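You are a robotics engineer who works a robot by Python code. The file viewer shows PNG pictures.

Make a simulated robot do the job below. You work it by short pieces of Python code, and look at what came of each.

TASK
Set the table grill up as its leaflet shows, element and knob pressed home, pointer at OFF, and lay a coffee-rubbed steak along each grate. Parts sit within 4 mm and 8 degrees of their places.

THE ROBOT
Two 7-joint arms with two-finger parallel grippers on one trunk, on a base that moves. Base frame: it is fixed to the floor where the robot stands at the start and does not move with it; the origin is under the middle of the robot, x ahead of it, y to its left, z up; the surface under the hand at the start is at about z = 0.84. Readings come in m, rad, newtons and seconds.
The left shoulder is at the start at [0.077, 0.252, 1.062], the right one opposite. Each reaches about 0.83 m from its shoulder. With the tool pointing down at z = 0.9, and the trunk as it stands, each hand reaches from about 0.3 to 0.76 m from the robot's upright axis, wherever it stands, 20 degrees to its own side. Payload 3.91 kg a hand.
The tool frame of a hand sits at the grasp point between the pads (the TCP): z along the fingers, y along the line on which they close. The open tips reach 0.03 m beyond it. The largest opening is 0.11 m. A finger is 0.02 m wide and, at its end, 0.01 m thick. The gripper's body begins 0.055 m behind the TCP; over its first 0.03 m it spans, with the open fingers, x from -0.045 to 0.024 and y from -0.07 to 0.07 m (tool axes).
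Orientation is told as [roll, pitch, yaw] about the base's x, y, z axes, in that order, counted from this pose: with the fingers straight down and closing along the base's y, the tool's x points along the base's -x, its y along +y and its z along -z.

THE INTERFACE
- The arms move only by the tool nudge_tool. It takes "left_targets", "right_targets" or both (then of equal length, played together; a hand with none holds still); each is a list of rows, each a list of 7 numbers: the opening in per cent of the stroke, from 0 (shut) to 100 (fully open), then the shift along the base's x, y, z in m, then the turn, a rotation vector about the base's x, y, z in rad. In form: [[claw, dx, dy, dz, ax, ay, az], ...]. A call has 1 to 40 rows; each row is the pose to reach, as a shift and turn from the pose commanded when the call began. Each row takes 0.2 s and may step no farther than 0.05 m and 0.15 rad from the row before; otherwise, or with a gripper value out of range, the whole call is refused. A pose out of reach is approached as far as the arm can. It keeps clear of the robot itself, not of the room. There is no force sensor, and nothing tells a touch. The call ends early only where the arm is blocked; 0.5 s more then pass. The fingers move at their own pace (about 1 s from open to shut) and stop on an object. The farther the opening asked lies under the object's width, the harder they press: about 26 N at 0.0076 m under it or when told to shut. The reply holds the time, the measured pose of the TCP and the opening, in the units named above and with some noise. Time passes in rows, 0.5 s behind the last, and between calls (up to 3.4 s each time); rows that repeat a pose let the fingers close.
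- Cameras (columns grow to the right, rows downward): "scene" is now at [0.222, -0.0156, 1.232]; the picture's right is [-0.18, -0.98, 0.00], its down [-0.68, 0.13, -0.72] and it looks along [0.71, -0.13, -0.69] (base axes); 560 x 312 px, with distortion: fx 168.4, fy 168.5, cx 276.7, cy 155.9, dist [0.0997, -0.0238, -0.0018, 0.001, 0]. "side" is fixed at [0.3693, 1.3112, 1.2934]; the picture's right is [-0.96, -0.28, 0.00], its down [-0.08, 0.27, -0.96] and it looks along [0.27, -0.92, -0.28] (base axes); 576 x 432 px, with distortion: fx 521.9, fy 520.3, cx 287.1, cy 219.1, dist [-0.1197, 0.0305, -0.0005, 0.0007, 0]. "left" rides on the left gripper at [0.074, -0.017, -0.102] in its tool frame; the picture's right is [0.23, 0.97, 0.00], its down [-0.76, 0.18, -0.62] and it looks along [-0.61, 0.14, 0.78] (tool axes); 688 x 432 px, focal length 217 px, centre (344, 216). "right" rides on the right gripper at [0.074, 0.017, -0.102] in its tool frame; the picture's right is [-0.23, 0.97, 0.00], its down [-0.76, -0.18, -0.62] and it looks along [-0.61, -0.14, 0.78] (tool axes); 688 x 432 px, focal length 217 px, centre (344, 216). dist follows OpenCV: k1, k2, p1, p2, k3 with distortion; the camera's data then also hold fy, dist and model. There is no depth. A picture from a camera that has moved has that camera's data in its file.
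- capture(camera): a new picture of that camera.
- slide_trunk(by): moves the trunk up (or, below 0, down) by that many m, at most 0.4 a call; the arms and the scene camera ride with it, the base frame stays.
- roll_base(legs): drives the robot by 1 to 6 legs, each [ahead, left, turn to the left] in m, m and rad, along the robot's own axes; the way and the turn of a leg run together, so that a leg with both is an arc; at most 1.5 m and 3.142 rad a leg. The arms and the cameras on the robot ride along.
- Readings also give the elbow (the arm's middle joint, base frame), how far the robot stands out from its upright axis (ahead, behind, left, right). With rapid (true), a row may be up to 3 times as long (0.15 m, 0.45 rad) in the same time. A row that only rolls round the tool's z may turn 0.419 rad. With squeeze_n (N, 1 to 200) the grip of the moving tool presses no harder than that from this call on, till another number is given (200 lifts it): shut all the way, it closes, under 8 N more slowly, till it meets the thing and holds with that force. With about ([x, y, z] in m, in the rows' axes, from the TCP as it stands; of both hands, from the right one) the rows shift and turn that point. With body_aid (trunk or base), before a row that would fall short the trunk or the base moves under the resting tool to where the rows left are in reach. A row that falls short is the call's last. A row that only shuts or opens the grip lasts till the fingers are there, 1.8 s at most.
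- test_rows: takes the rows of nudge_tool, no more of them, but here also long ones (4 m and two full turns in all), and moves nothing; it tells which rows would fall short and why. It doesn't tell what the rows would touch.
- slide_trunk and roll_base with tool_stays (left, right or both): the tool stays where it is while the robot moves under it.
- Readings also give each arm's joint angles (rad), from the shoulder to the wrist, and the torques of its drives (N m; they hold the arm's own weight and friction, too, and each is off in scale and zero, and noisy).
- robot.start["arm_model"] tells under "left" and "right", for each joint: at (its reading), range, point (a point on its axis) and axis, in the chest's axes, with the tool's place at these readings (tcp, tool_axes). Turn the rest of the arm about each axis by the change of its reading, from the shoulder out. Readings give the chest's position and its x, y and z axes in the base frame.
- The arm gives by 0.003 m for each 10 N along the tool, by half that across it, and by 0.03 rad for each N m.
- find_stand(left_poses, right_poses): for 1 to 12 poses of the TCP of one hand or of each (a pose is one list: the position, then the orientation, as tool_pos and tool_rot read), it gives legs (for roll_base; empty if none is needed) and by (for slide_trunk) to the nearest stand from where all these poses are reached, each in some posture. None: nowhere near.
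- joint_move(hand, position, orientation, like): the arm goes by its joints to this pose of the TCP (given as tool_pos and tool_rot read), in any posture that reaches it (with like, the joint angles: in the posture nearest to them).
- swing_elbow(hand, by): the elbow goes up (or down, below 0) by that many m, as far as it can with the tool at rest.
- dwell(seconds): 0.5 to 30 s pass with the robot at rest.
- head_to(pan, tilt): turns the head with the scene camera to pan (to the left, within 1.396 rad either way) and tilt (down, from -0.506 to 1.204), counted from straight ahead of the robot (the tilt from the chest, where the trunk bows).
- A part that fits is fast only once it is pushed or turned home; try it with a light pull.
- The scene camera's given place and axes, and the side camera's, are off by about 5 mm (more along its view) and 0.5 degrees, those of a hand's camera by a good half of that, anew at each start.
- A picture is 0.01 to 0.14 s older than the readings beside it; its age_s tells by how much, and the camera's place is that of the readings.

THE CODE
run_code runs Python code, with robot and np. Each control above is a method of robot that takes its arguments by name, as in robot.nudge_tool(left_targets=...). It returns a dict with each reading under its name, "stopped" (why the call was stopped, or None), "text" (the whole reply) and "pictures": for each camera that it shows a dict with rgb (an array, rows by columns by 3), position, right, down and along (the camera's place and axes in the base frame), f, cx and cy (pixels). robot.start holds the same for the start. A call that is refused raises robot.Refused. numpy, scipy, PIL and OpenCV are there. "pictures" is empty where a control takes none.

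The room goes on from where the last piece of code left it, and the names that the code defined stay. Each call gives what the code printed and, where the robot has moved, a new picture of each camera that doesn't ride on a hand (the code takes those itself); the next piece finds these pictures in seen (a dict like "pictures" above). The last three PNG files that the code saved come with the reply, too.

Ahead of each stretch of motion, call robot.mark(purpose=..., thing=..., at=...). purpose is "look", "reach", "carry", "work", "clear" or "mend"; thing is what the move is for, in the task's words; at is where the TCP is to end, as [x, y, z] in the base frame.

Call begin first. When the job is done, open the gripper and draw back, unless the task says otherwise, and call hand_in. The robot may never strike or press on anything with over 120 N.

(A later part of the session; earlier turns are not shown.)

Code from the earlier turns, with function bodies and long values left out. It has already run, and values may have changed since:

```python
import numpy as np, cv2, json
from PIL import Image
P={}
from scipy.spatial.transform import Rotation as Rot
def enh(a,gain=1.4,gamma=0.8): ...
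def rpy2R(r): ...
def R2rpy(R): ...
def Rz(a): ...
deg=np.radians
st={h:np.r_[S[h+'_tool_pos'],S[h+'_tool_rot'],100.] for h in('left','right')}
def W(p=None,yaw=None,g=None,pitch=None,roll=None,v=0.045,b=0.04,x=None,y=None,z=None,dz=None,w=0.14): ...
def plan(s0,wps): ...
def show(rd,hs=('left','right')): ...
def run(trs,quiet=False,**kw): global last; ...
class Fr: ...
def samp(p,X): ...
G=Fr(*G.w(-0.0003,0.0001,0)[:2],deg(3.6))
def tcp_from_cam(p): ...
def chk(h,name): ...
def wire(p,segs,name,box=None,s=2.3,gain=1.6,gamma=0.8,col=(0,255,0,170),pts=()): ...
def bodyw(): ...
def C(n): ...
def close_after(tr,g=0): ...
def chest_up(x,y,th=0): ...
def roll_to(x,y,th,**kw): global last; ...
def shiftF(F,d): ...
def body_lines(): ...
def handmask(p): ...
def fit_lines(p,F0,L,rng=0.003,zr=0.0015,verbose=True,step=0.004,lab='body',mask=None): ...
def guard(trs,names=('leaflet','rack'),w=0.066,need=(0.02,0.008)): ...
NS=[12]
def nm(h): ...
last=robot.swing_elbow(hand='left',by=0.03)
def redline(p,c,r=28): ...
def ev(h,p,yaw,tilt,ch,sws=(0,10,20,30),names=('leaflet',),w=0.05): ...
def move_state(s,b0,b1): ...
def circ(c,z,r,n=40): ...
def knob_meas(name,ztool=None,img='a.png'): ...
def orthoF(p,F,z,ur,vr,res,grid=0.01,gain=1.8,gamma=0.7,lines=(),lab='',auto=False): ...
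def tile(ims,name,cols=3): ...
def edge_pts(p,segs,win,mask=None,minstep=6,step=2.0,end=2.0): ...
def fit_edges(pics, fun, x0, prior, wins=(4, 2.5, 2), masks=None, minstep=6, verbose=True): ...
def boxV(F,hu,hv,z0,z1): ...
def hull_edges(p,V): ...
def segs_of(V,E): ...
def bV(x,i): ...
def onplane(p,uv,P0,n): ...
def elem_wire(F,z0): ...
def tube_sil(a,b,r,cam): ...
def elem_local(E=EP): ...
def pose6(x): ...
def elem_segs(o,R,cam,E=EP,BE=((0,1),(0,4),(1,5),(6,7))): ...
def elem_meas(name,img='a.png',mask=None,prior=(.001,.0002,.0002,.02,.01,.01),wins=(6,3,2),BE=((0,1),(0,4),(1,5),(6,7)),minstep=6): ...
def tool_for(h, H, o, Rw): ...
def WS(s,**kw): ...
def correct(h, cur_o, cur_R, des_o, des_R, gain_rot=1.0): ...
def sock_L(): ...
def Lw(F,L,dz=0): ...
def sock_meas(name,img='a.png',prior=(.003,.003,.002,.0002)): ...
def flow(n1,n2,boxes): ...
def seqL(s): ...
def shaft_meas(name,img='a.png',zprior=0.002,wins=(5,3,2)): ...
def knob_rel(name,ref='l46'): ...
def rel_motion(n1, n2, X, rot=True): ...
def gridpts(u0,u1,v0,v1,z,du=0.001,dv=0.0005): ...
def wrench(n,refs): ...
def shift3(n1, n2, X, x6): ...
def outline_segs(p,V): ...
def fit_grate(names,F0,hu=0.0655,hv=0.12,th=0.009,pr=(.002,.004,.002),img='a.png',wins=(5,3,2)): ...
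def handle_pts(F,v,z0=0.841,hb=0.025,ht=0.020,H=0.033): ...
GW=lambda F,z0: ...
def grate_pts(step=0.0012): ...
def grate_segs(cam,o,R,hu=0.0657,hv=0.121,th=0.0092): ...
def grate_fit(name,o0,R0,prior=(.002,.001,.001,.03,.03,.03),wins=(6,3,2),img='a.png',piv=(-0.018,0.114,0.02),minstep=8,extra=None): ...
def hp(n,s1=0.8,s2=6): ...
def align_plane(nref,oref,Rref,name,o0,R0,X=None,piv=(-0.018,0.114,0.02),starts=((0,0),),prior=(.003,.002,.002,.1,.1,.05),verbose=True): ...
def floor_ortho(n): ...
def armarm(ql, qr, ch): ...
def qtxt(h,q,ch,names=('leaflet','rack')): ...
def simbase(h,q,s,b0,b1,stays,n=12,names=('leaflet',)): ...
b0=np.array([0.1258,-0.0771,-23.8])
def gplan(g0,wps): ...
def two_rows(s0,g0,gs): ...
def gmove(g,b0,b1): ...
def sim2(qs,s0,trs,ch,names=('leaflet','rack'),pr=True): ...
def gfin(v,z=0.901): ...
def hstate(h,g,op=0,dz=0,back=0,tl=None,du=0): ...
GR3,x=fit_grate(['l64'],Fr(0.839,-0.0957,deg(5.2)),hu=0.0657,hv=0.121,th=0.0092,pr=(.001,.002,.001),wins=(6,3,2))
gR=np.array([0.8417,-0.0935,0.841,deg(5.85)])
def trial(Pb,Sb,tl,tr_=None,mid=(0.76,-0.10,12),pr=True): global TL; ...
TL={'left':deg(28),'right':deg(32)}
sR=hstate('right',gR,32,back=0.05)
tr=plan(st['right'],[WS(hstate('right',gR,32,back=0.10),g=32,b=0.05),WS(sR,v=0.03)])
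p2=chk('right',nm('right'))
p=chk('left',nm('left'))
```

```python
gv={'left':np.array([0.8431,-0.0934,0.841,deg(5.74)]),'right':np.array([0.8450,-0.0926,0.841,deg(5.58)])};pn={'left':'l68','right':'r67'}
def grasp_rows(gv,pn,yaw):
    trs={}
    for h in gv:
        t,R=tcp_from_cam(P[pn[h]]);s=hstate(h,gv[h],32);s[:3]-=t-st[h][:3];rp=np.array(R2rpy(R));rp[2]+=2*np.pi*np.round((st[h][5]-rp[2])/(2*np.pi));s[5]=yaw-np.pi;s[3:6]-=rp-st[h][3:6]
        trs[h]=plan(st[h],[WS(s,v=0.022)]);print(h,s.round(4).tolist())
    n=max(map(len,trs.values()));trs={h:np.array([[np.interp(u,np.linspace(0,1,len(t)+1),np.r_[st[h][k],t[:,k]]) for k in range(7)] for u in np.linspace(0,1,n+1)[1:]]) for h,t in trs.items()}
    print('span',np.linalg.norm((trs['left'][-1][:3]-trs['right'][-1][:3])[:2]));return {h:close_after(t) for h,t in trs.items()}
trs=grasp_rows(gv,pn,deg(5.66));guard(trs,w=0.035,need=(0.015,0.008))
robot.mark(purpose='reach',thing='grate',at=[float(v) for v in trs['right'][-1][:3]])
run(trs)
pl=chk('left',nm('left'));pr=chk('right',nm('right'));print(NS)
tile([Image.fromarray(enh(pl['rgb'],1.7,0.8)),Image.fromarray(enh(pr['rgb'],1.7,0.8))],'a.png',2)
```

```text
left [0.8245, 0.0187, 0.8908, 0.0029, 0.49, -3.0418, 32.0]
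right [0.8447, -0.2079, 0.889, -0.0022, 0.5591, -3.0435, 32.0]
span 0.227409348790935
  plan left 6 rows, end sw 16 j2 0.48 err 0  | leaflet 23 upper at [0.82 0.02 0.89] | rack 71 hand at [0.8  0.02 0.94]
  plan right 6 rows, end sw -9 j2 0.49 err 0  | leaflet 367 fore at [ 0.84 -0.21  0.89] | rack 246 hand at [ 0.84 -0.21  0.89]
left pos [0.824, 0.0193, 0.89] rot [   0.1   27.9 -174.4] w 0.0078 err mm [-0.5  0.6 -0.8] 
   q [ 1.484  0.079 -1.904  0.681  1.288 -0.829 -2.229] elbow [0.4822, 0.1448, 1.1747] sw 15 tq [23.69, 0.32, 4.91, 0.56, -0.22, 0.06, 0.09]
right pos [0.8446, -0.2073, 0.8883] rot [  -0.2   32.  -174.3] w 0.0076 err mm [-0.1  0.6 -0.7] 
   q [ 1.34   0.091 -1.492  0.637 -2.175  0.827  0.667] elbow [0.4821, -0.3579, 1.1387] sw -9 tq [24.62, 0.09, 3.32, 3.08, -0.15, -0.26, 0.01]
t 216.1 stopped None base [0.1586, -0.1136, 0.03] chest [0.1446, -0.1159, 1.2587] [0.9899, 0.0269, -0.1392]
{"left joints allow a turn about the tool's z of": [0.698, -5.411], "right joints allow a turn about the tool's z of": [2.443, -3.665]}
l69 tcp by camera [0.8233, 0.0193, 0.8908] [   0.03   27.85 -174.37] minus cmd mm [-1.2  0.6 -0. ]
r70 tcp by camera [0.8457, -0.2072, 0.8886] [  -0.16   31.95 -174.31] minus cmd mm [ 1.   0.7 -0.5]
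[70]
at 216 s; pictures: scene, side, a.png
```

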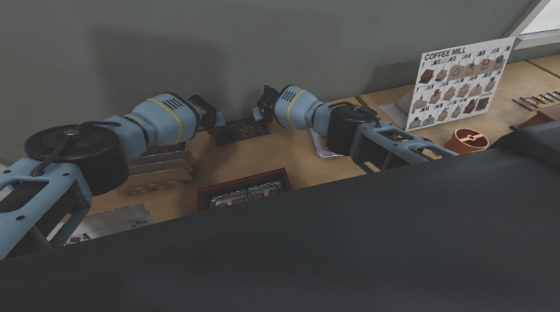

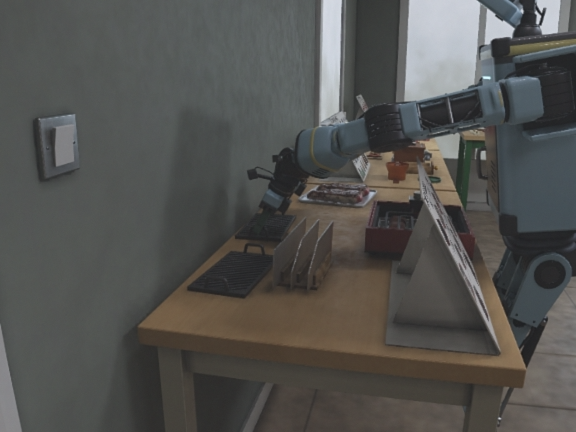

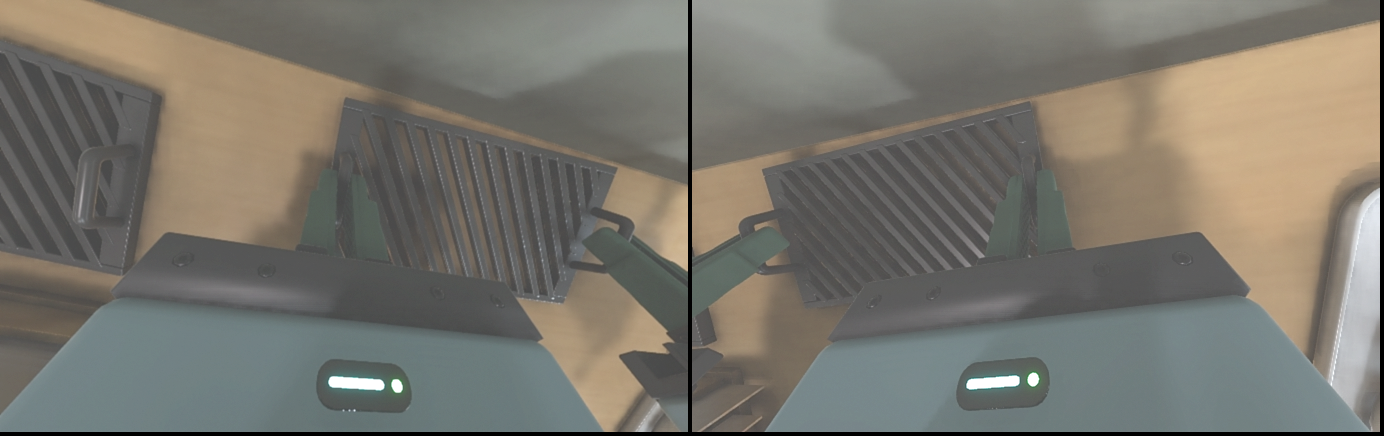

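```python
HG={}
for h,n in(('left','l69'),('right','r70')):
    F,x=fit_grate([n],Fr(0.844,-0.093,deg(5.66)),hu=0.0657,hv=0.121,th=0.0092,pr=(.0005,.001,.0005),wins=(6,3,2),img='tmp.jpg')
    t,R=tcp_from_cam(P[n]);o=np.array([F.x,F.y,0.841]);HG[h]=dict(o=R.T@(o-t),R=R.T@Rz(F.a),n=n,o0=o,R0=Rz(F.a))
g=np.array([0.844,-0.0935,0.841,deg(5.66)])
gs=gplan(g,[W(dz=0.025,x=0.842,v=0.02,b=0.015),W(x=0.76,y=-0.10,z=0.962,yaw=deg(14),v=0.028,w=0.1)]);trs=two_rows(st,g,gs);guard(trs,w=0.02,need=(0.015,0.008))
robot.mark(purpose='carry',thing='grate',at=[float(v) for v in trs['right'][-1][:3]])
run(trs);g=gs[-1]
pl=chk('left',nm('left'));pr=chk('right',nm('right'));print(NS)
tile([Image.fromarray(enh(pl['rgb'],1.7,0.8)),Image.fromarray(enh(pr['rgb'],1.7,0.8))],'a.png',2)
```

```text
edges [106] res [0.07]
  centre 0.8440 -0.0949 yaw 5.81 size [132.3 245.    9.5]
[[0.0, -0.0, 0.0]]
  edges [81] res [0.08]
  centre 0.8447 -0.0931 yaw 5.62 size [131.4 241.    9.1]
[[0.0, -0.0, -0.0]]
  plan left 7 rows, end sw 18 j2 0.50 err 0  | leaflet 29 upper at [0.82 0.02 0.9 ] | rack 69 hand at [0.8  0.02 0.94]
  plan right 7 rows, end sw -7 j2 0.51 err 0  | leaflet 362 hand at [ 0.78 -0.21  1.01] | rack 247 hand at [ 0.84 -0.21  0.9 ]
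left pos [0.7247, 0.0103, 1.0111] rot [   0.2   27.8 -166.3] w 0.0077 err mm [ 0.3  2.2 -0.7] 
   q [ 1.819  0.351 -1.951  1.515  1.175 -1.162 -1.613] elbow [0.4791, 0.2311, 1.2778] sw 19 tq [23.42, 1.65, 9.43, -1.46, -0.68, -0.53, 0.05]
right pos [0.7758, -0.2133, 1.0103] rot [   0.    31.7 -166.2] w 0.0076 err mm [-1.5 -0.2  0.3] 
   q [ 1.503  0.443 -1.494  1.395 -2.159  1.124  0.838] elbow [0.4821, -0.4744, 1.1907] sw -6 tq [24.76, 1.52, 8.11, 2.02, -0.8, 0.0, -0.13]
t 218.0 stopped None base [0.1586, -0.1136, 0.03] chest [0.1476, -0.1142, 1.2589] [0.9891, 0.0269, -0.1449]
{"left joints allow a turn about the tool's z of": [1.396, -5.585], "right joints allow a turn about the tool's z of": [2.618, -4.014]}
l71 tcp by camera [0.7244, 0.0102, 1.0129] [   0.08   27.98 -166.23] minus cmd mm [-0.1  2.1  1.1]
r72 tcp by camera [0.7765, -0.2122, 1.0088] [  -0.09   31.67 -166.3 ] minus cmd mm [-0.8  0.9 -1.3]
[72]
at 218 s; pictures: scene, side, a.png
```

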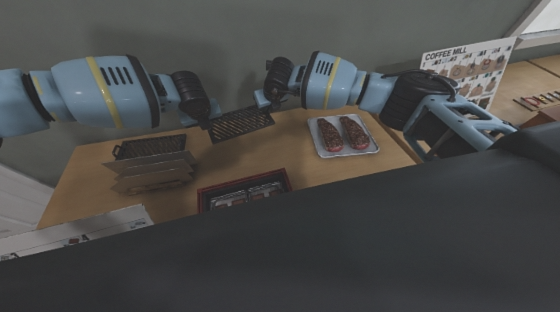

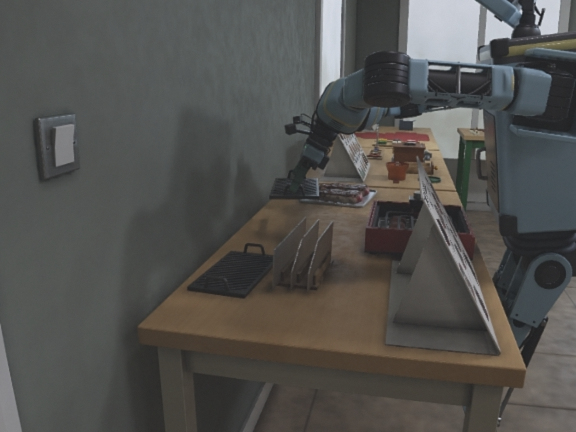

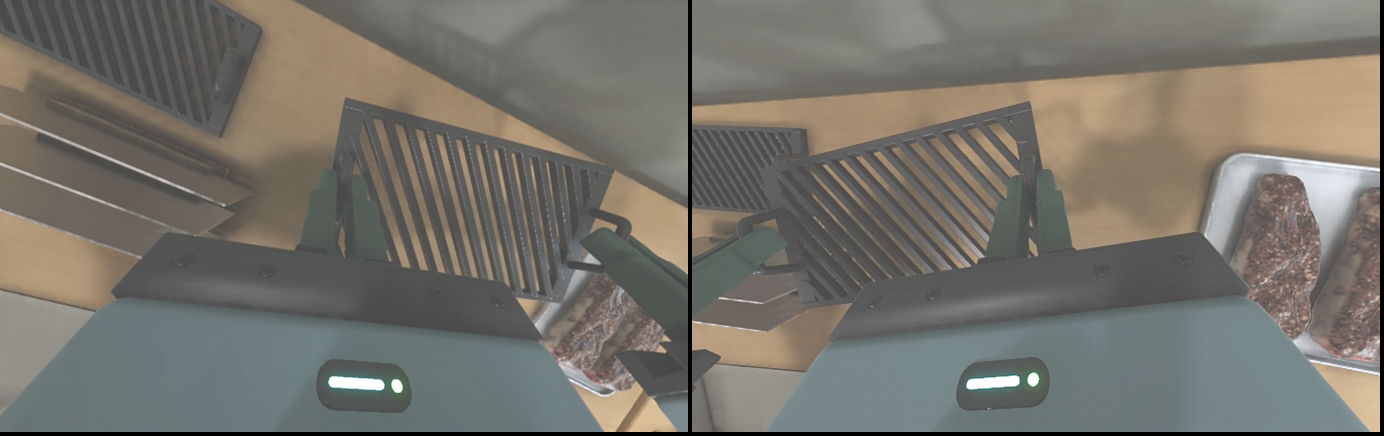

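```python
def bnow(): b=np.array(last['robot x, y, heading'],float);b[2]=np.degrees(b[2]);return b
bA=bnow();Sb=np.array([0.04,-0.30,20]);sA={h:st[h].copy() for h in st}
for h in st: print(simbase(h,last[h+'_joint angles'],st[h],bA,Sb,False)[2])
gn=gmove(g,bA,Sb);print(gn)
robot.mark(purpose='carry',thing='grate',at=[float(v) for v in move_state(st['right'],bA,Sb)[:3]])
roll_to(*Sb);bB=bnow()
for h in st: print(h,'synced',st[h].round(4).tolist(),'\n   moved',move_state(sA[h],bA,bB).round(4).tolist())
show(last)
pl=chk('left',nm('left'));pr=chk('right',nm('right'));print(NS)
tile([Image.fromarray(enh(pl['rgb'],1.7,0.8)),Image.fromarray(enh(pr['rgb'],1.7,0.8))],'a.png',2)
```

```text
base move left: clear 57 leaflet/fore at 0.75
base move right: clear 296 leaflet/hand at 1.00
[ 0.607 -0.098  0.962  0.563]
leg [-0.152 -0.161] 0.3190658503988659 -> [0.0401, -0.3011, 0.342] 19.595156593474155 stopped None t 220.4 out [0.643, 0.28, 0.415, 0.437]
left fk [0.5368, -0.0071, 1.0111] read [0.538, -0.005, 1.0106] [   0.229   28.075 -147.823]
right fk [0.6565, -0.2018, 1.01] read [0.6572, -0.2, 1.0092] [   0.      31.856 -148.11 ]
left synced [0.5374, -0.0061, 1.0108, 0.004, 0.49, -2.58, 0.0] 
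   moved [0.5413, -0.0115, 1.0118, 0.0029, 0.49, -2.5842, 0.0]
right synced [0.6569, -0.2009, 1.0096, 0.0, 0.556, -2.585, 0.0] 
   moved [0.6594, -0.2058, 1.01, -0.0022, 0.5591, -2.5859, 0.0]
left pos [0.538, -0.005, 1.0106] rot [   0.2   28.1 -147.8] w 0.0077 err mm [ 0.6  1.1 -0.2] 
   q [ 1.815  0.351 -1.951  1.515  1.171 -1.161 -1.606] elbow [0.2345, 0.1311, 1.2764] sw 19 tq [22.74, 2.02, 8.87, -1.48, -0.77, -0.57, 0.14]
right pos [0.6572, -0.2, 1.0092] rot [   0.    31.9 -148.1] w 0.0076 err mm [ 0.3  0.9 -0.4] 
   q [ 1.503  0.442 -1.496  1.391 -2.161  1.122  0.836] elbow [0.4572, -0.5396, 1.1917] sw -6 tq [24.46, 2.78, 8.09, 2.33, -0.74, -0.21, -0.03]
t 220.4 stopped None base [0.0401, -0.3011, 0.342] chest [0.0265, -0.305, 1.2592] [0.9319, 0.333, -0.1439]
l73 tcp by camera [0.537, -0.0052, 1.0107] [   0.29   28.02 -147.87] minus cmd mm [-0.4  0.9 -0.1]
r74 tcp by camera [0.6566, -0.1999, 1.0094] [   0.06   31.84 -148.01] minus cmd mm [-0.3  1.  -0.2]
[74]
at 220 s; pictures: scene, side, a.png
```

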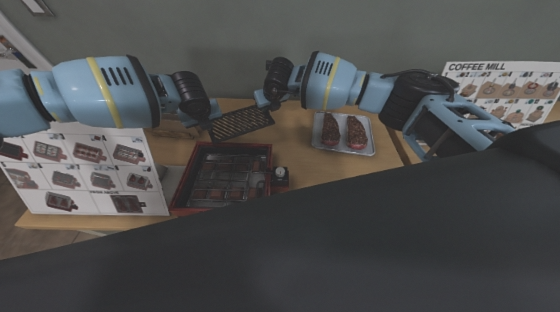

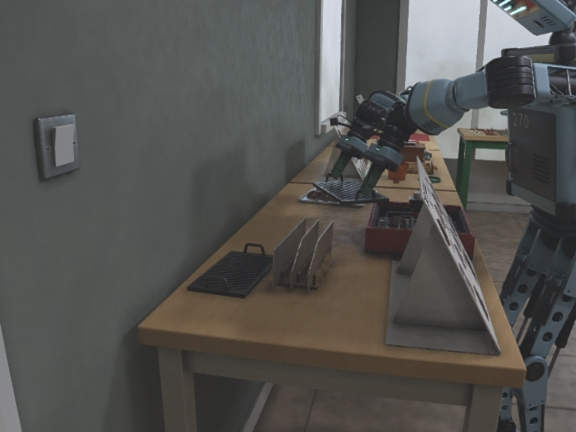

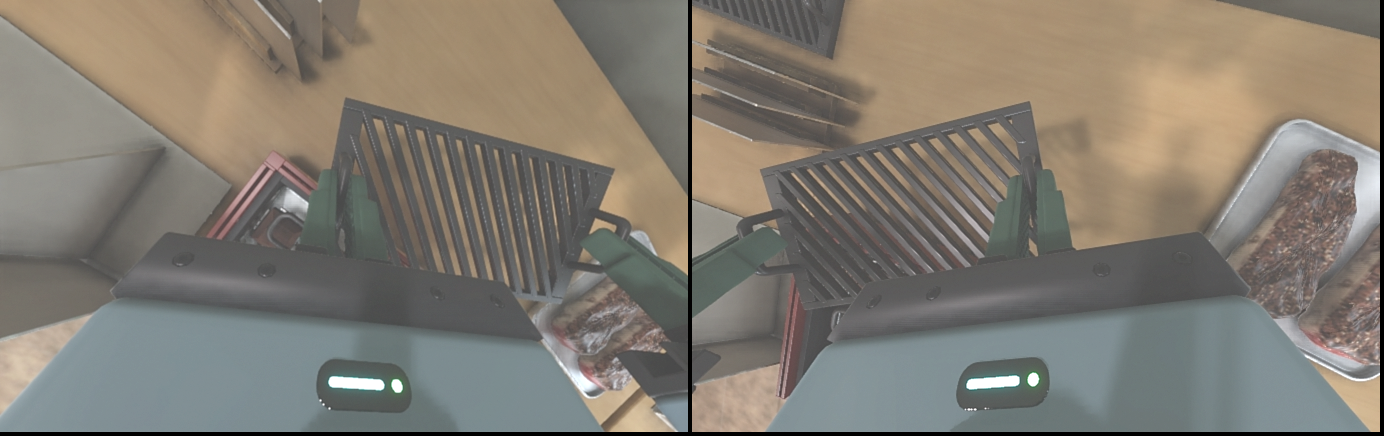

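```python
def held(names,HG=HG):
    out={}
    for h,n in zip(('left','right'),names):
        t,R=tcp_from_cam(P[n]);o=t+R@HG[h]['o'];Rg=R@HG[h]['R'];out[h]=(o,Rg);print(h,'grate',o.round(4).tolist(),Rot.from_matrix(Rg).as_euler('xyz',degrees=True).round(2))
    return out
def gcmd():
    b={h:st[h][:3]+rpy2R(st[h][3:6])[:,2]*0.018 for h in st};d=b['left']-b['right'];c=(b['left']+b['right'])/2
    return np.r_[c[:2],c[2]-0.033,np.arctan2(d[1],d[0])-np.pi/2],np.linalg.norm(d)
held(('l73','r74'));g,sp=gcmd();print(g.round(4).tolist(),np.degrees(g[3]),sp)
f=gfin(-0.0665)
gs=gplan(g,[W([f[0],f[1]+0.004,0.958],yaw=f[3],v=0.028,w=0.1,b=0.02),W([f[0],f[1],0.924],v=0.016)]);trs=two_rows(st,g,gs);guard(trs,names=('leaflet','rim'),w=0.02,need=(0.02,0.02))
for q in gs: 
    c=Fr(q[0],q[1],q[3]).w([.066,.066,-.066,-.066],[.121,-.121,.121,-.121],q[2]);print(q.round(3),'min v %.0f'%(G.l(c)[:,1].min()*1000),'min x %.3f'%c[:,0].min())
robot.mark(purpose='carry',thing='grate',at=[float(v) for v in trs['right'][-1][:3]-[0,0,0.023]])
run(trs);g=gs[-1]
pl=chk('left',nm('left'));pr=chk('right',nm('right'));print(NS)
Image.fromarray(enh(pl['rgb'],1.7,0.8)).crop((0,0,688,320)).resize((1513,704),Image.BICUBIC).save('a.png');Image.fromarray(enh(pr['rgb'],1.7,0.8)).crop((0,0,688,320)).resize((1513,704),Image.BICUBIC).save('b.png')
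```

```text
left grate [0.6066, -0.0984, 0.9614] [-0.23 -0.17 32.18]
right grate [0.6054, -0.0981, 0.9615] [-0.19  0.11 31.81]
[0.6048, -0.0987, 0.9616, 0.5546] 31.775068010565086 0.22848570105804825
  plan left 14 rows, end sw 8 j6 0.18 err 0  | leaflet 69 fore at [ 0.52 -0.01  1.01] | rim 86 hand at [ 0.3  -0.17  0.97]
  plan right 14 rows, end sw -7 j5 0.72 err 0  | leaflet 240 cam at [ 0.53 -0.16  0.98] | rim 80 hand at [ 0.53 -0.16  0.97]
[ 0.595 -0.101  0.961  0.607] min v -159 min x 0.472
[ 0.578 -0.106  0.961  0.702] min v -162 min x 0.450
[ 0.561 -0.111  0.961  0.797] min v -163 min x 0.428
[ 0.544 -0.116  0.96   0.893] min v -163 min x 0.408
[ 0.527 -0.121  0.96   0.988] min v -162 min x 0.389
[ 0.51  -0.126  0.96   1.083] min v -160 min x 0.372
[ 0.492 -0.131  0.96   1.179] min v -157 min x 0.355
[ 0.475 -0.136  0.959  1.274] min v -153 min x 0.340
[ 0.458 -0.141  0.959  1.369] min v -147 min x 0.326
[ 0.441 -0.145  0.959  1.464] min v -141 min x 0.314
[ 0.424 -0.15   0.958  1.56 ] min v -134 min x 0.302
[ 0.411 -0.155  0.946  1.631] min v -130 min x 0.286
[ 0.41  -0.157  0.931  1.634] min v -132 min x 0.285
[ 0.41  -0.158  0.924  1.634] min v -133 min x 0.285
left pos [0.2965, -0.1732, 0.9735] rot [  0.3  27.9 -86.2] w 0.0077 err mm [-0.4  0.6  0.3] 
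   q [ 1.754 -0.005 -1.958  1.937  1.511 -1.679  0.101] elbow [0.2865, 0.023, 1.2595] sw 16 tq [16.06, 1.31, 8.54, 3.34, 0.3, -0.77, 0.05]
right pos [0.523, -0.159, 0.9717] rot [  0.1  32.  -86.3] w 0.0076 err mm [-2.   1.5 -0.3] 
   q [ 1.4    0.485 -1.485  1.545 -1.698  0.962 -0.286] elbow [0.4527, -0.5563, 1.1616] sw -8 tq [22.85, 1.3, 8.62, 2.97, -0.11, -0.76, -0.06]
t 223.7 stopped None base [0.04, -0.3013, 0.342] chest [0.0264, -0.305, 1.2592] [0.9319, 0.3331, -0.1438]
{"left joints allow a turn about the tool's z of": [2.967, -2.967], "right joints allow a turn about the tool's z of": [3.316, -2.618]}
l75 tcp by camera [0.2968, -0.1721, 0.9743] [  0.13  27.88 -86.18] minus cmd mm [-0.1  1.7  1.1]
r76 tcp by camera [0.5251, -0.1603, 0.9731] [  0.1   31.82 -86.22] minus cmd mm [0.1 0.2 1.2]
[76]
at 224 s; pictures: scene, side, a.png, b.png
```

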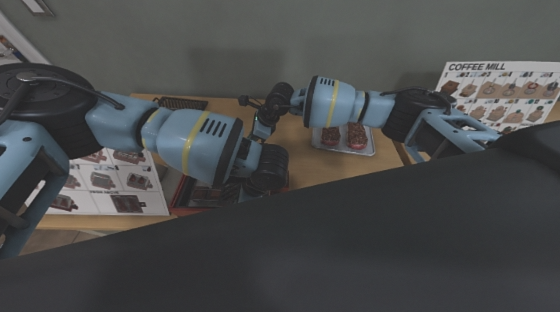

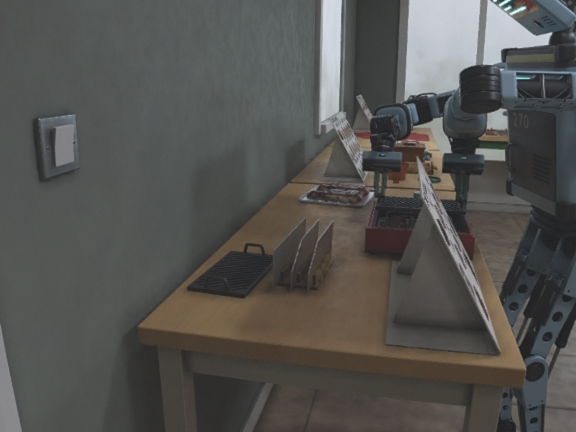

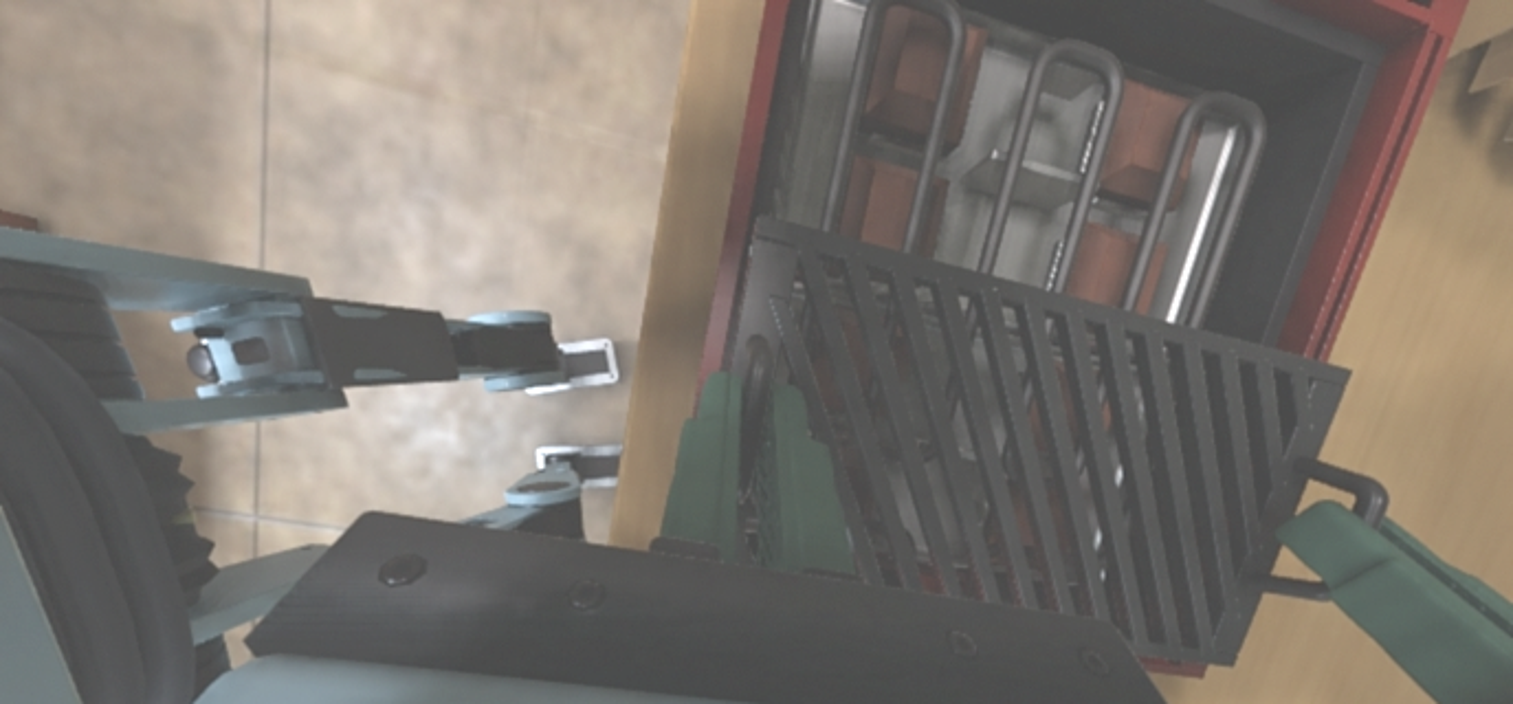

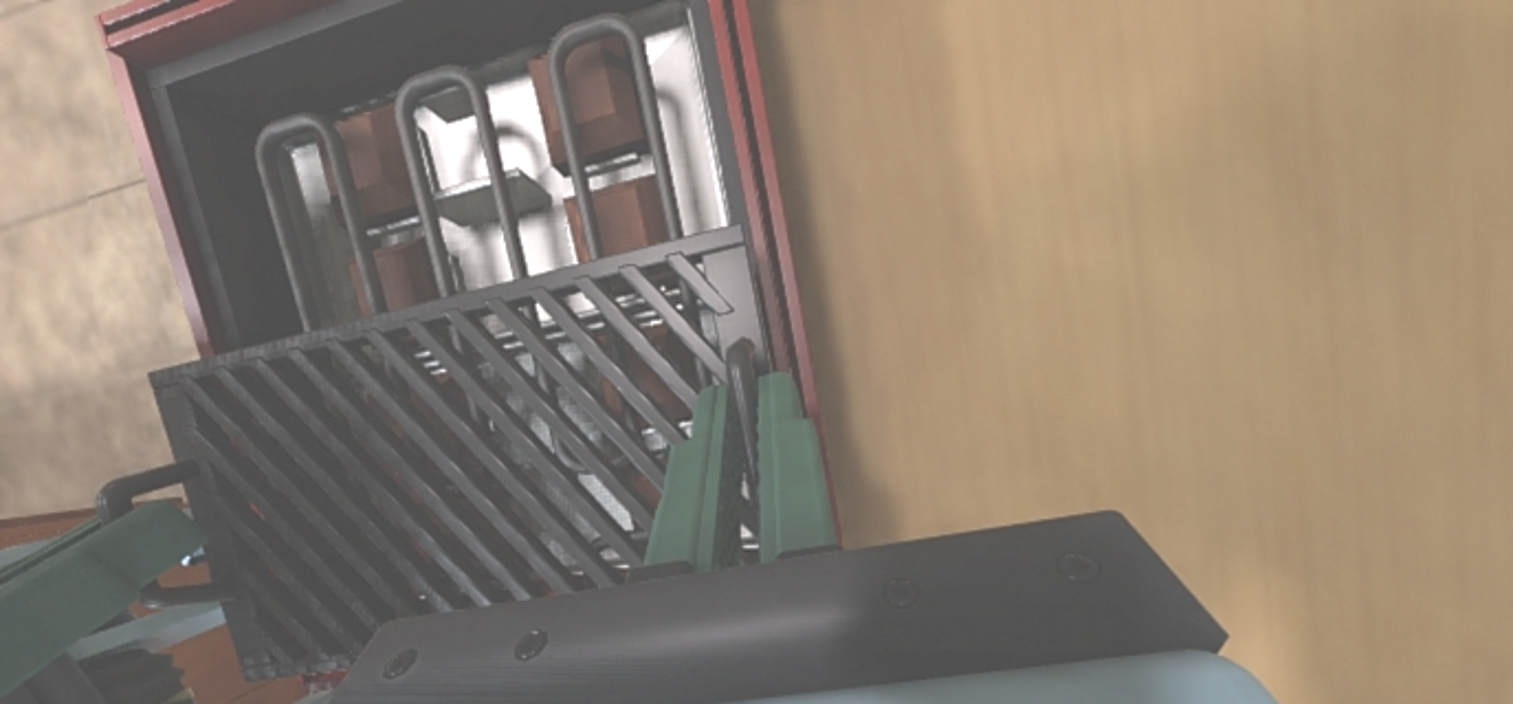

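```python
H_=held(('l75','r76'))
for h in H_: print(h,(G.l(H_[h][0])*1000).round(1))
for h,n in(('left','l75'),('right','r76')):
    p=C(n);print(n,'camera in G',(G.l(p['position'])*1000).round(1));o,R=H_[h];wire(p,bodyw()+list(grate_segs(p['position'],o,R)),n[0]+'.png',(280,0,688,320) if h=='left' else (20,0,428,320),3.4,gain=1.9,col=(0,255,0,110))
```

```text
left grate [0.4116, -0.155, 0.9247] [-0.09 -0.04 93.95]
right grate [0.4113, -0.1573, 0.9251] [-0.23  0.14 93.57]
left [  1.4 -63.4 924.7]
right [  1.  -65.7 925.1]
l75 camera in G [-130.   -54.3 1100.1]
r76 camera in G [ 132.7  -66.1 1098.5]
at 224 s; pictures: l.png, r.png
```

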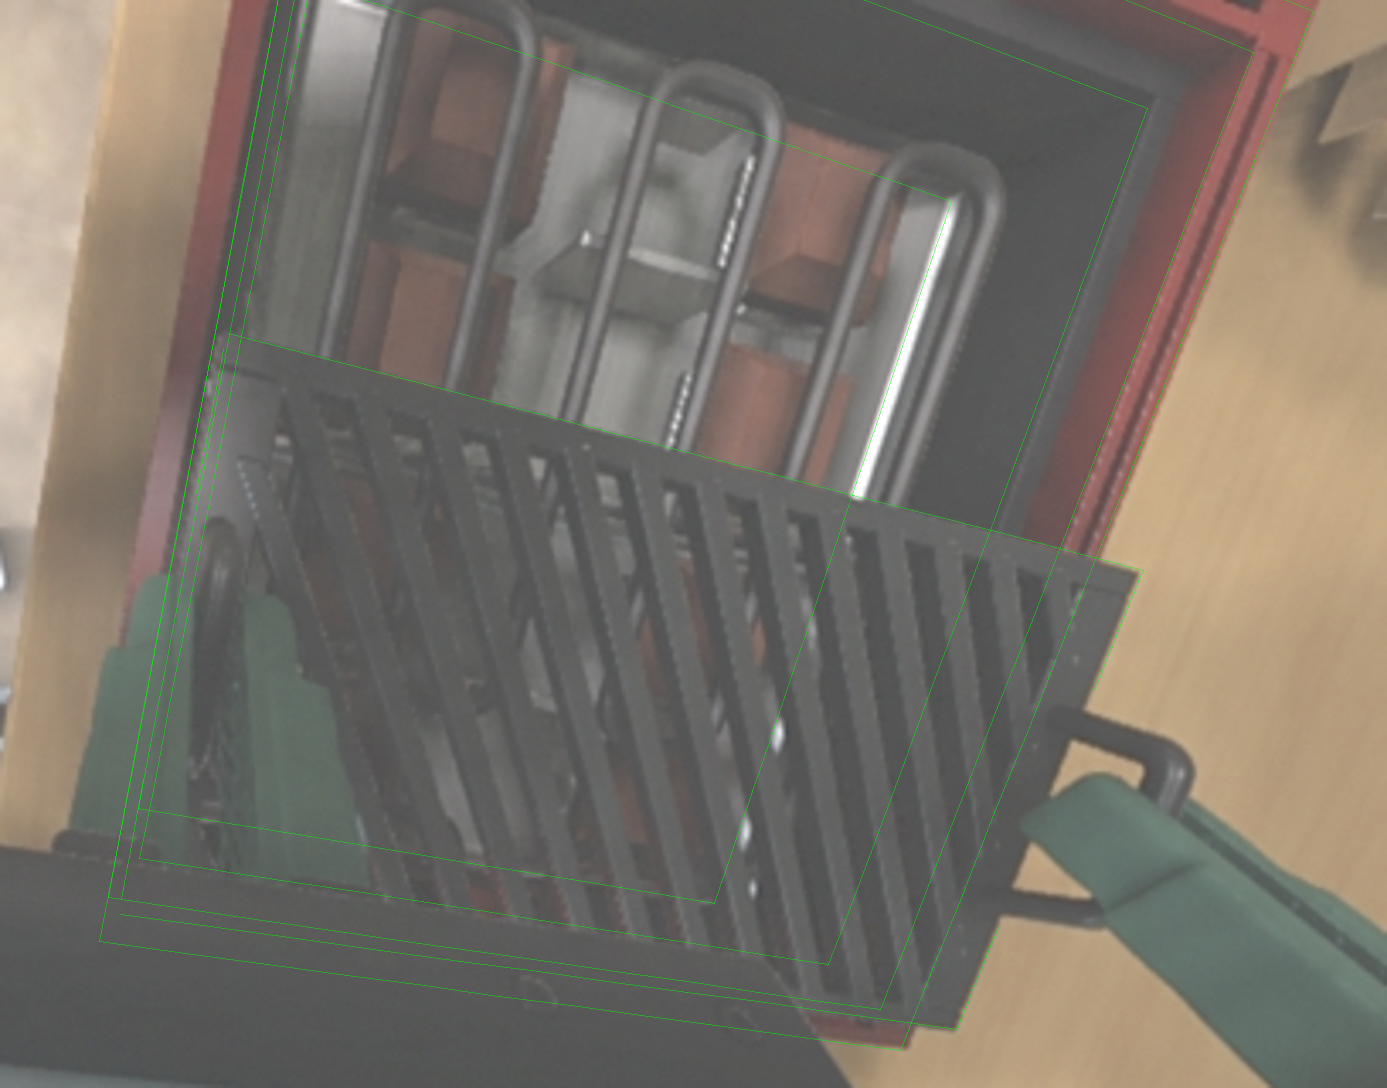

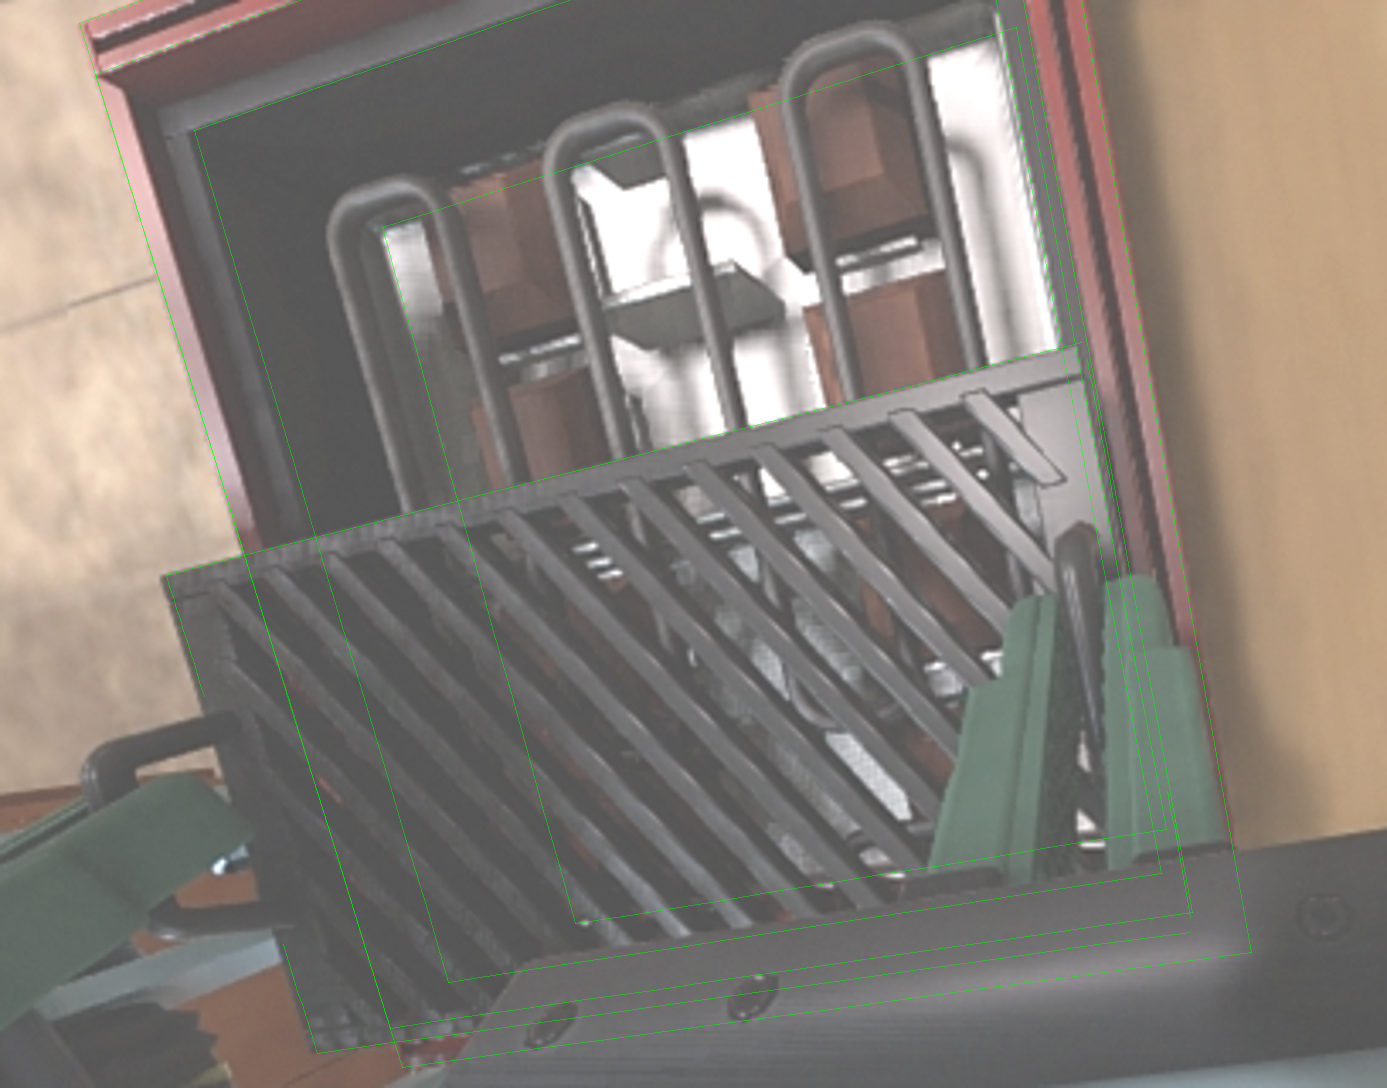

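```python
from scipy.signal import find_peaks
from scipy.ndimage import gaussian_filter1d as gf1
def prof(p,F,axis,ar,cr,z,thr=0.03,lab='',res=0.0001,sig=3):
    # edges of a profile across `axis`-running lines ('v': lines run along v, profile over u)
    cs=np.arange(cr[0],cr[1],res);A,Cc=np.meshgrid(np.linspace(ar[0],ar[1],60),cs,indexing='ij')
    pr=samp(p,F.w(A,Cc,z) if axis=='u' else F.w(Cc,A,z)).mean(0);lg=np.log(np.clip(pr,1,None)+8);d=gf1(lg,sig,axis=0,order=1)*0.001/res;gm=np.linalg.norm(d,axis=1)
    pk,_=find_peaks(gm,height=thr,prominence=thr*0.6);print('  ',lab,' '.join('%.1f(%s%.2f)'%(cs[i]*1000,'+' if d[i].sum()>0 else '-',gm[i]) for i in pk));return cs[pk]
def bodyfit(n):
    p=C(n);L=np.array([G.w(l[:,0],l[:,1],l[:,2]) for l in body_lines()]);F=fit_lines(p,G,body_lines(),0.004);return F
for n,h in(('l75','left'),('r76','right')):
    p=C(n);F=bodyfit(n);o,R=H_[h];print(n,'grate in fitted body frame',(F.l(o)*1000).round(1),'yaw rel %.2f'%(Rot.from_matrix(R).as_euler('xyz',degrees=True)[2]-90-np.degrees(F.a)))
    zt=o[2]+0.0092
    if h=='left':
        prof(p,F,'v',(-0.025,0.03),(-0.136,-0.105),0.9075+F.dz,lab='front wall');prof(p,F,'v',(-0.025,-0.003),(-0.128,-0.105),zt,lab='grate front end')
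        prof(p,F,'v',(0.02,0.08),(0.11,0.14),0.9145+F.dz,lab='back rim');prof(p,F,'v',(-0.03,-0.003),(0.11,0.13),zt,lab='grate back end')
    else:
        prof(p,F,'v',(-0.025,0.03),(0.108,0.14),0.9145+F.dz,lab='back rim');prof(p,F,'v',(-0.025,-0.003),(0.105,0.128),zt,lab='grate back end')
        prof(p,F,'v',(0.02,0.08),(-0.136,-0.11),0.9075+F.dz,lab='front wall');prof(p,F,'v',(-0.03,-0.003),(-0.13,-0.11),zt,lab='grate front end')
    for ar in((-0.11,-0.06),(-0.03,0.03),(0.06,0.11)): prof(p,F,'u',ar,(-0.012,0.008),zt,lab='left edge %s'%(ar,))
    for ar in((-0.11,-0.06),(0.06,0.11)): prof(p,F,'u',ar,(0.128,0.152),0.9145+F.dz,lab='left rim %s'%(ar,))
```

```text
body shift mm [-1.46  2.98] deg 0.18 dz 1.8 score 0.300 (median 0.233) 370
l75 grate in fitted body frame [  2.7 -66.4 924.7] yaw rel 0.17
   front wall -130.2(-0.22) -122.4(-0.27) -119.8(+0.25) -111.9(-0.03)
   grate front end -123.3(-0.32) -121.0(+0.47) -117.9(-0.04) -114.4(-0.04) -105.4(-0.05)
   back rim 121.8(+0.32) 123.6(-0.13) 126.9(-0.31) 129.8(+0.40) 132.0(-0.15) 134.8(+0.43)
   grate back end 122.9(+0.56)
   left edge (-0.11, -0.06) -7.6(+0.07) -0.9(+0.14)
   left edge (-0.03, 0.03) -10.1(-0.12) -7.4(+0.12) -1.0(+0.26) 3.3(+0.04)
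   left edge (0.06, 0.11) -7.3(+0.10) -0.5(-0.16)
   left rim (-0.11, -0.06) 
   left rim (0.06, 0.11) 130.9(-0.18) 136.5(-0.68)
  body shift mm [-3.47  0.61] deg 0.13 dz -0.8 score 0.380 (median 0.284) 319
r76 grate in fitted body frame [  4.3 -66.3 925.1] yaw rel -0.16
   back rim 109.7(+0.10) 116.2(+0.15) 117.9(-0.44) 119.7(-0.31) 121.3(+0.04) 122.8(-0.43) 124.8(-0.14) 126.4(+0.45) 130.4(-0.38) 131.4(-0.39) 134.4(+0.85) 135.9(-0.11) 139.0(-0.49)
   grate back end 105.3(+0.04) 107.5(+0.10) 109.0(-0.04) 110.1(+0.17) 114.1(-0.03) 124.3(-0.73) 125.3(+0.05) 126.1(-0.18) 127.5(+0.46)
   front wall -130.2(-0.17) -124.6(+0.05) -122.3(-0.81) -120.2(+0.10) -112.4(+0.09)
   grate front end -119.6(+0.06) -117.6(-0.70) -115.6(+0.08)
   left edge (-0.11, -0.06) -6.6(+0.12) -4.4(+0.17) -1.4(-0.07) -0.2(+0.25) 1.2(-0.04) 5.7(+0.05)
   left edge (-0.03, 0.03) -10.2(-0.14) -7.0(+0.29) -5.6(-0.08) -4.5(+0.10) -1.1(-0.13)
   left edge (0.06, 0.11) -10.2(-0.32) -8.3(-0.04) -6.8(+0.49) -5.6(-0.09) -4.8(+0.16) -1.4(-0.44) -0.3(+0.18)
   left rim (-0.11, -0.06) 133.1(-0.11) 134.6(+1.07) 136.0(-0.36) 139.3(-1.04) 141.3(-0.18) 142.7(+0.94) 144.1(-0.53) 146.4(-0.29) 150.1(-0.93)
   left rim (0.06, 0.11)
at 224 s; pictures: none, as the robot has not moved
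```

```python
FL=bodyfit('l75');FR=bodyfit('r76')
a=orthoF(C('l75'),FL,0.934,(-0.140,-0.095),(-0.04,0.03),0.0001,grid=0.005,gain=2.2,lab='l75 z934')
b=orthoF(C('r76'),FR,0.934,(0.10,0.145),(-0.04,0.03),0.0001,grid=0.005,gain=1.8,lab='r76 z934')
c=orthoF(C('l75'),FL,0.934,(0.10,0.145),(-0.04,0.03),0.0001,grid=0.005,gain=2.2,lab='l75 z934')
d=orthoF(C('r76'),FR,0.934,(-0.140,-0.095),(-0.04,0.03),0.0001,grid=0.005,gain=2.2,lab='r76 z934')
tile([b,c,a,d],'a.png',2)
```

```text
body shift mm [-1.46  2.98] deg 0.18 dz 1.8 score 0.300 (median 0.233) 370
  body shift mm [-3.47  0.61] deg 0.13 dz -0.8 score 0.380 (median 0.284) 319
at 224 s; pictures: a.png
```

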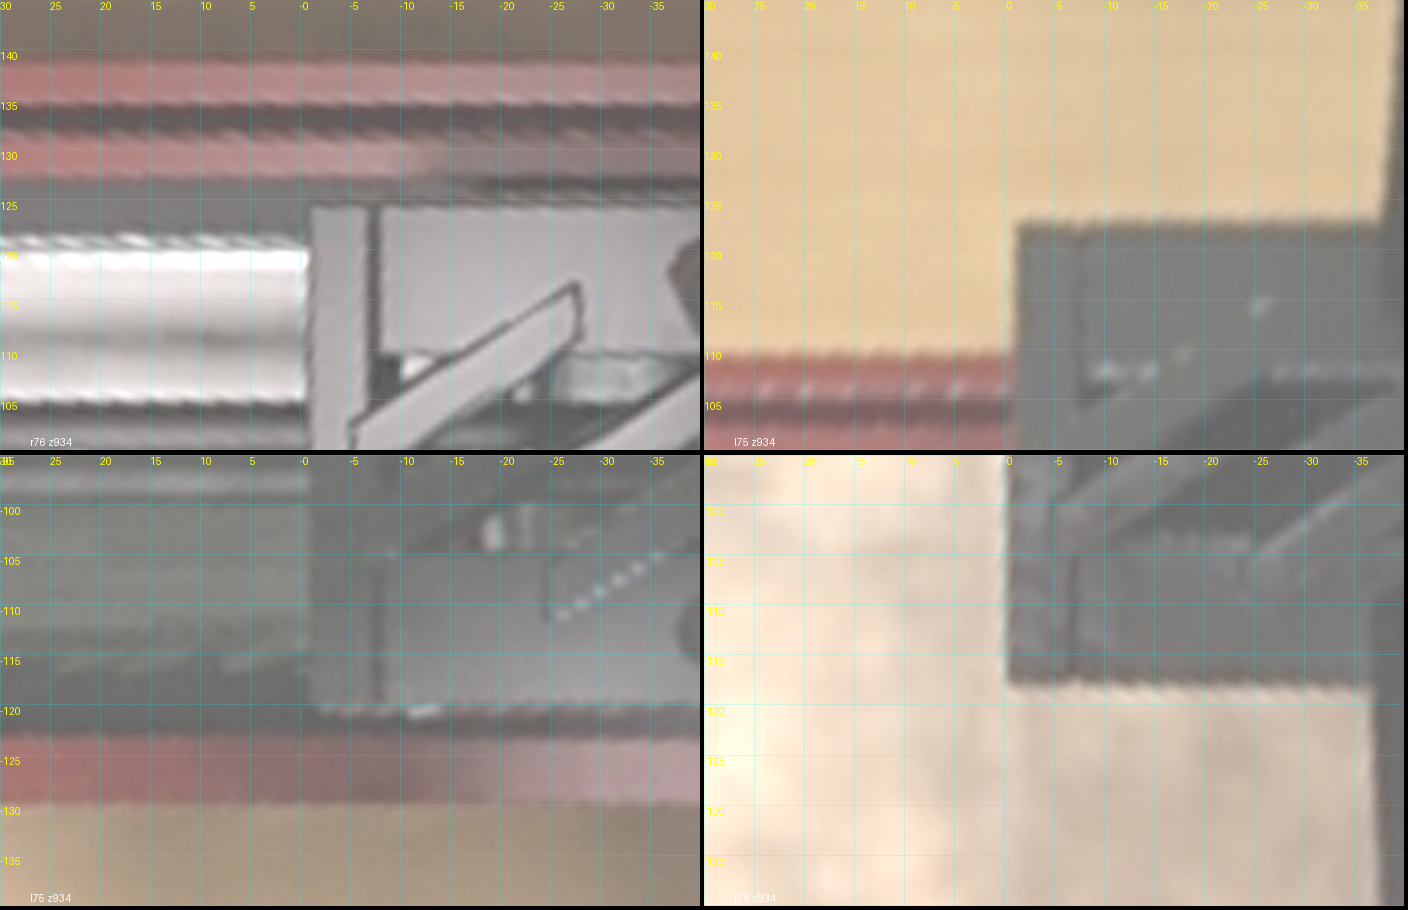

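```python
def bodyfit2(n,x0=(0,0),wins=(3,2,1.5),img=None,box=None):
    p=C(n);L=body_lines()
    def f(x,i): F=shiftF(G,x);return np.array([F.w(l[:,0],l[:,1],l[:,2]+x[3]) for l in L])
    x=fit_edges([p],f,np.r_[x0,0,0],[.002,.002,.004,.0015],wins,[handmask(p)],minstep=8);F=shiftF(G,x);F.dz=x[3];print(n,'body shift',(x[[0,1,3]]*1000).round(2),'deg %.2f'%np.degrees(x[2]))
    if img: wire(p,list(f(x,0)),img,box,3.4,gain=1.9,col=(0,255,0,110))
    return F
FR=bodyfit2('r76',(0.001,0.001),img='r.png',box=(20,0,428,320));FL=bodyfit2('l75',(0,0.001),img='l.png',box=(280,0,688,320))
for n,h,F in(('l75','left',FL),('r76','right',FR)):
    p=C(n);o,R=H_[h];print(n,'grate in fitted body frame',(F.l(o)*1000).round(1),'yaw rel %.2f'%(Rot.from_matrix(R).as_euler('xyz',degrees=True)[2]-90-np.degrees(F.a)));zt=0.934
    prof(p,F,'v',(0.005,0.06),(0.108,0.14),0.9145+F.dz,lab='back rim',thr=.1);prof(p,F,'v',(-0.025,-0.003),(0.105,0.128),zt,lab='grate back end',thr=.1)
    prof(p,F,'v',(0.005,0.06),(-0.136,-0.11),0.9075+F.dz,lab='front wall',thr=.1);prof(p,F,'v',(-0.03,-0.003),(-0.13,-0.11),zt,lab='grate front end',thr=.1)
    for ar in((-0.11,-0.06),(0.06,0.11)): prof(p,F,'u',ar,(-0.012,0.008),zt,lab='left edge %s'%(ar,),thr=.1)
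    prof(p,F,'u',(0.124,0.133) if h=='left' else (-0.129,-0.123),(-0.16,-0.13),0.9145+F.dz,lab='right rim outer',thr=.1)
```

```text
edges [312] res [0.29]
r76 body shift [ 1.02 -3.02  2.48] deg 0.10
  edges [270] res [0.21]
l75 body shift [-1.53  0.98  1.87] deg 0.11
l75 grate in fitted body frame [  2.9 -64.4 924.7] yaw rel 0.25
   back rim 121.9(+0.32) 123.7(-0.12) 127.0(-0.29) 129.9(+0.38) 132.1(-0.15) 134.8(+0.45)
   grate back end 107.1(+0.15) 122.9(+0.57)
   front wall -130.1(-0.36) -122.2(-0.29)
   grate front end -123.2(-0.38) -120.9(+0.43)
   left edge (-0.11, -0.06) 0.9(+0.15)
   left edge (0.06, 0.11) 1.6(-0.16)
   right rim outer -146.5(-0.41)
r76 grate in fitted body frame [ -0.1 -62.7 925.1] yaw rel -0.13
   back rim 108.6(+0.10) 112.1(+0.16) 113.6(-0.72) 115.5(-0.75) 122.0(+0.39) 127.0(-0.47) 129.9(+0.76) 134.5(-0.40)
   grate back end 105.6(+0.24) 119.8(-0.75) 121.6(-0.25) 123.0(+0.48) 127.4(-0.37)
   front wall -130.0(-0.21) -122.4(-0.65)
   grate front end -122.5(-0.69)
   left edge (-0.11, -0.06) -3.0(+0.13) -0.7(+0.18) 3.6(+0.15)
   left edge (0.06, 0.11) -11.0(-0.26) -6.4(-0.20) -4.4(-0.14) -3.0(+0.53) -1.0(+0.15) 2.4(-0.46) 3.5(+0.15)
   right rim outer -157.9(-0.22) -147.2(-0.20) -135.2(-0.17)
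at 224 s; pictures: r.png, l.png
```

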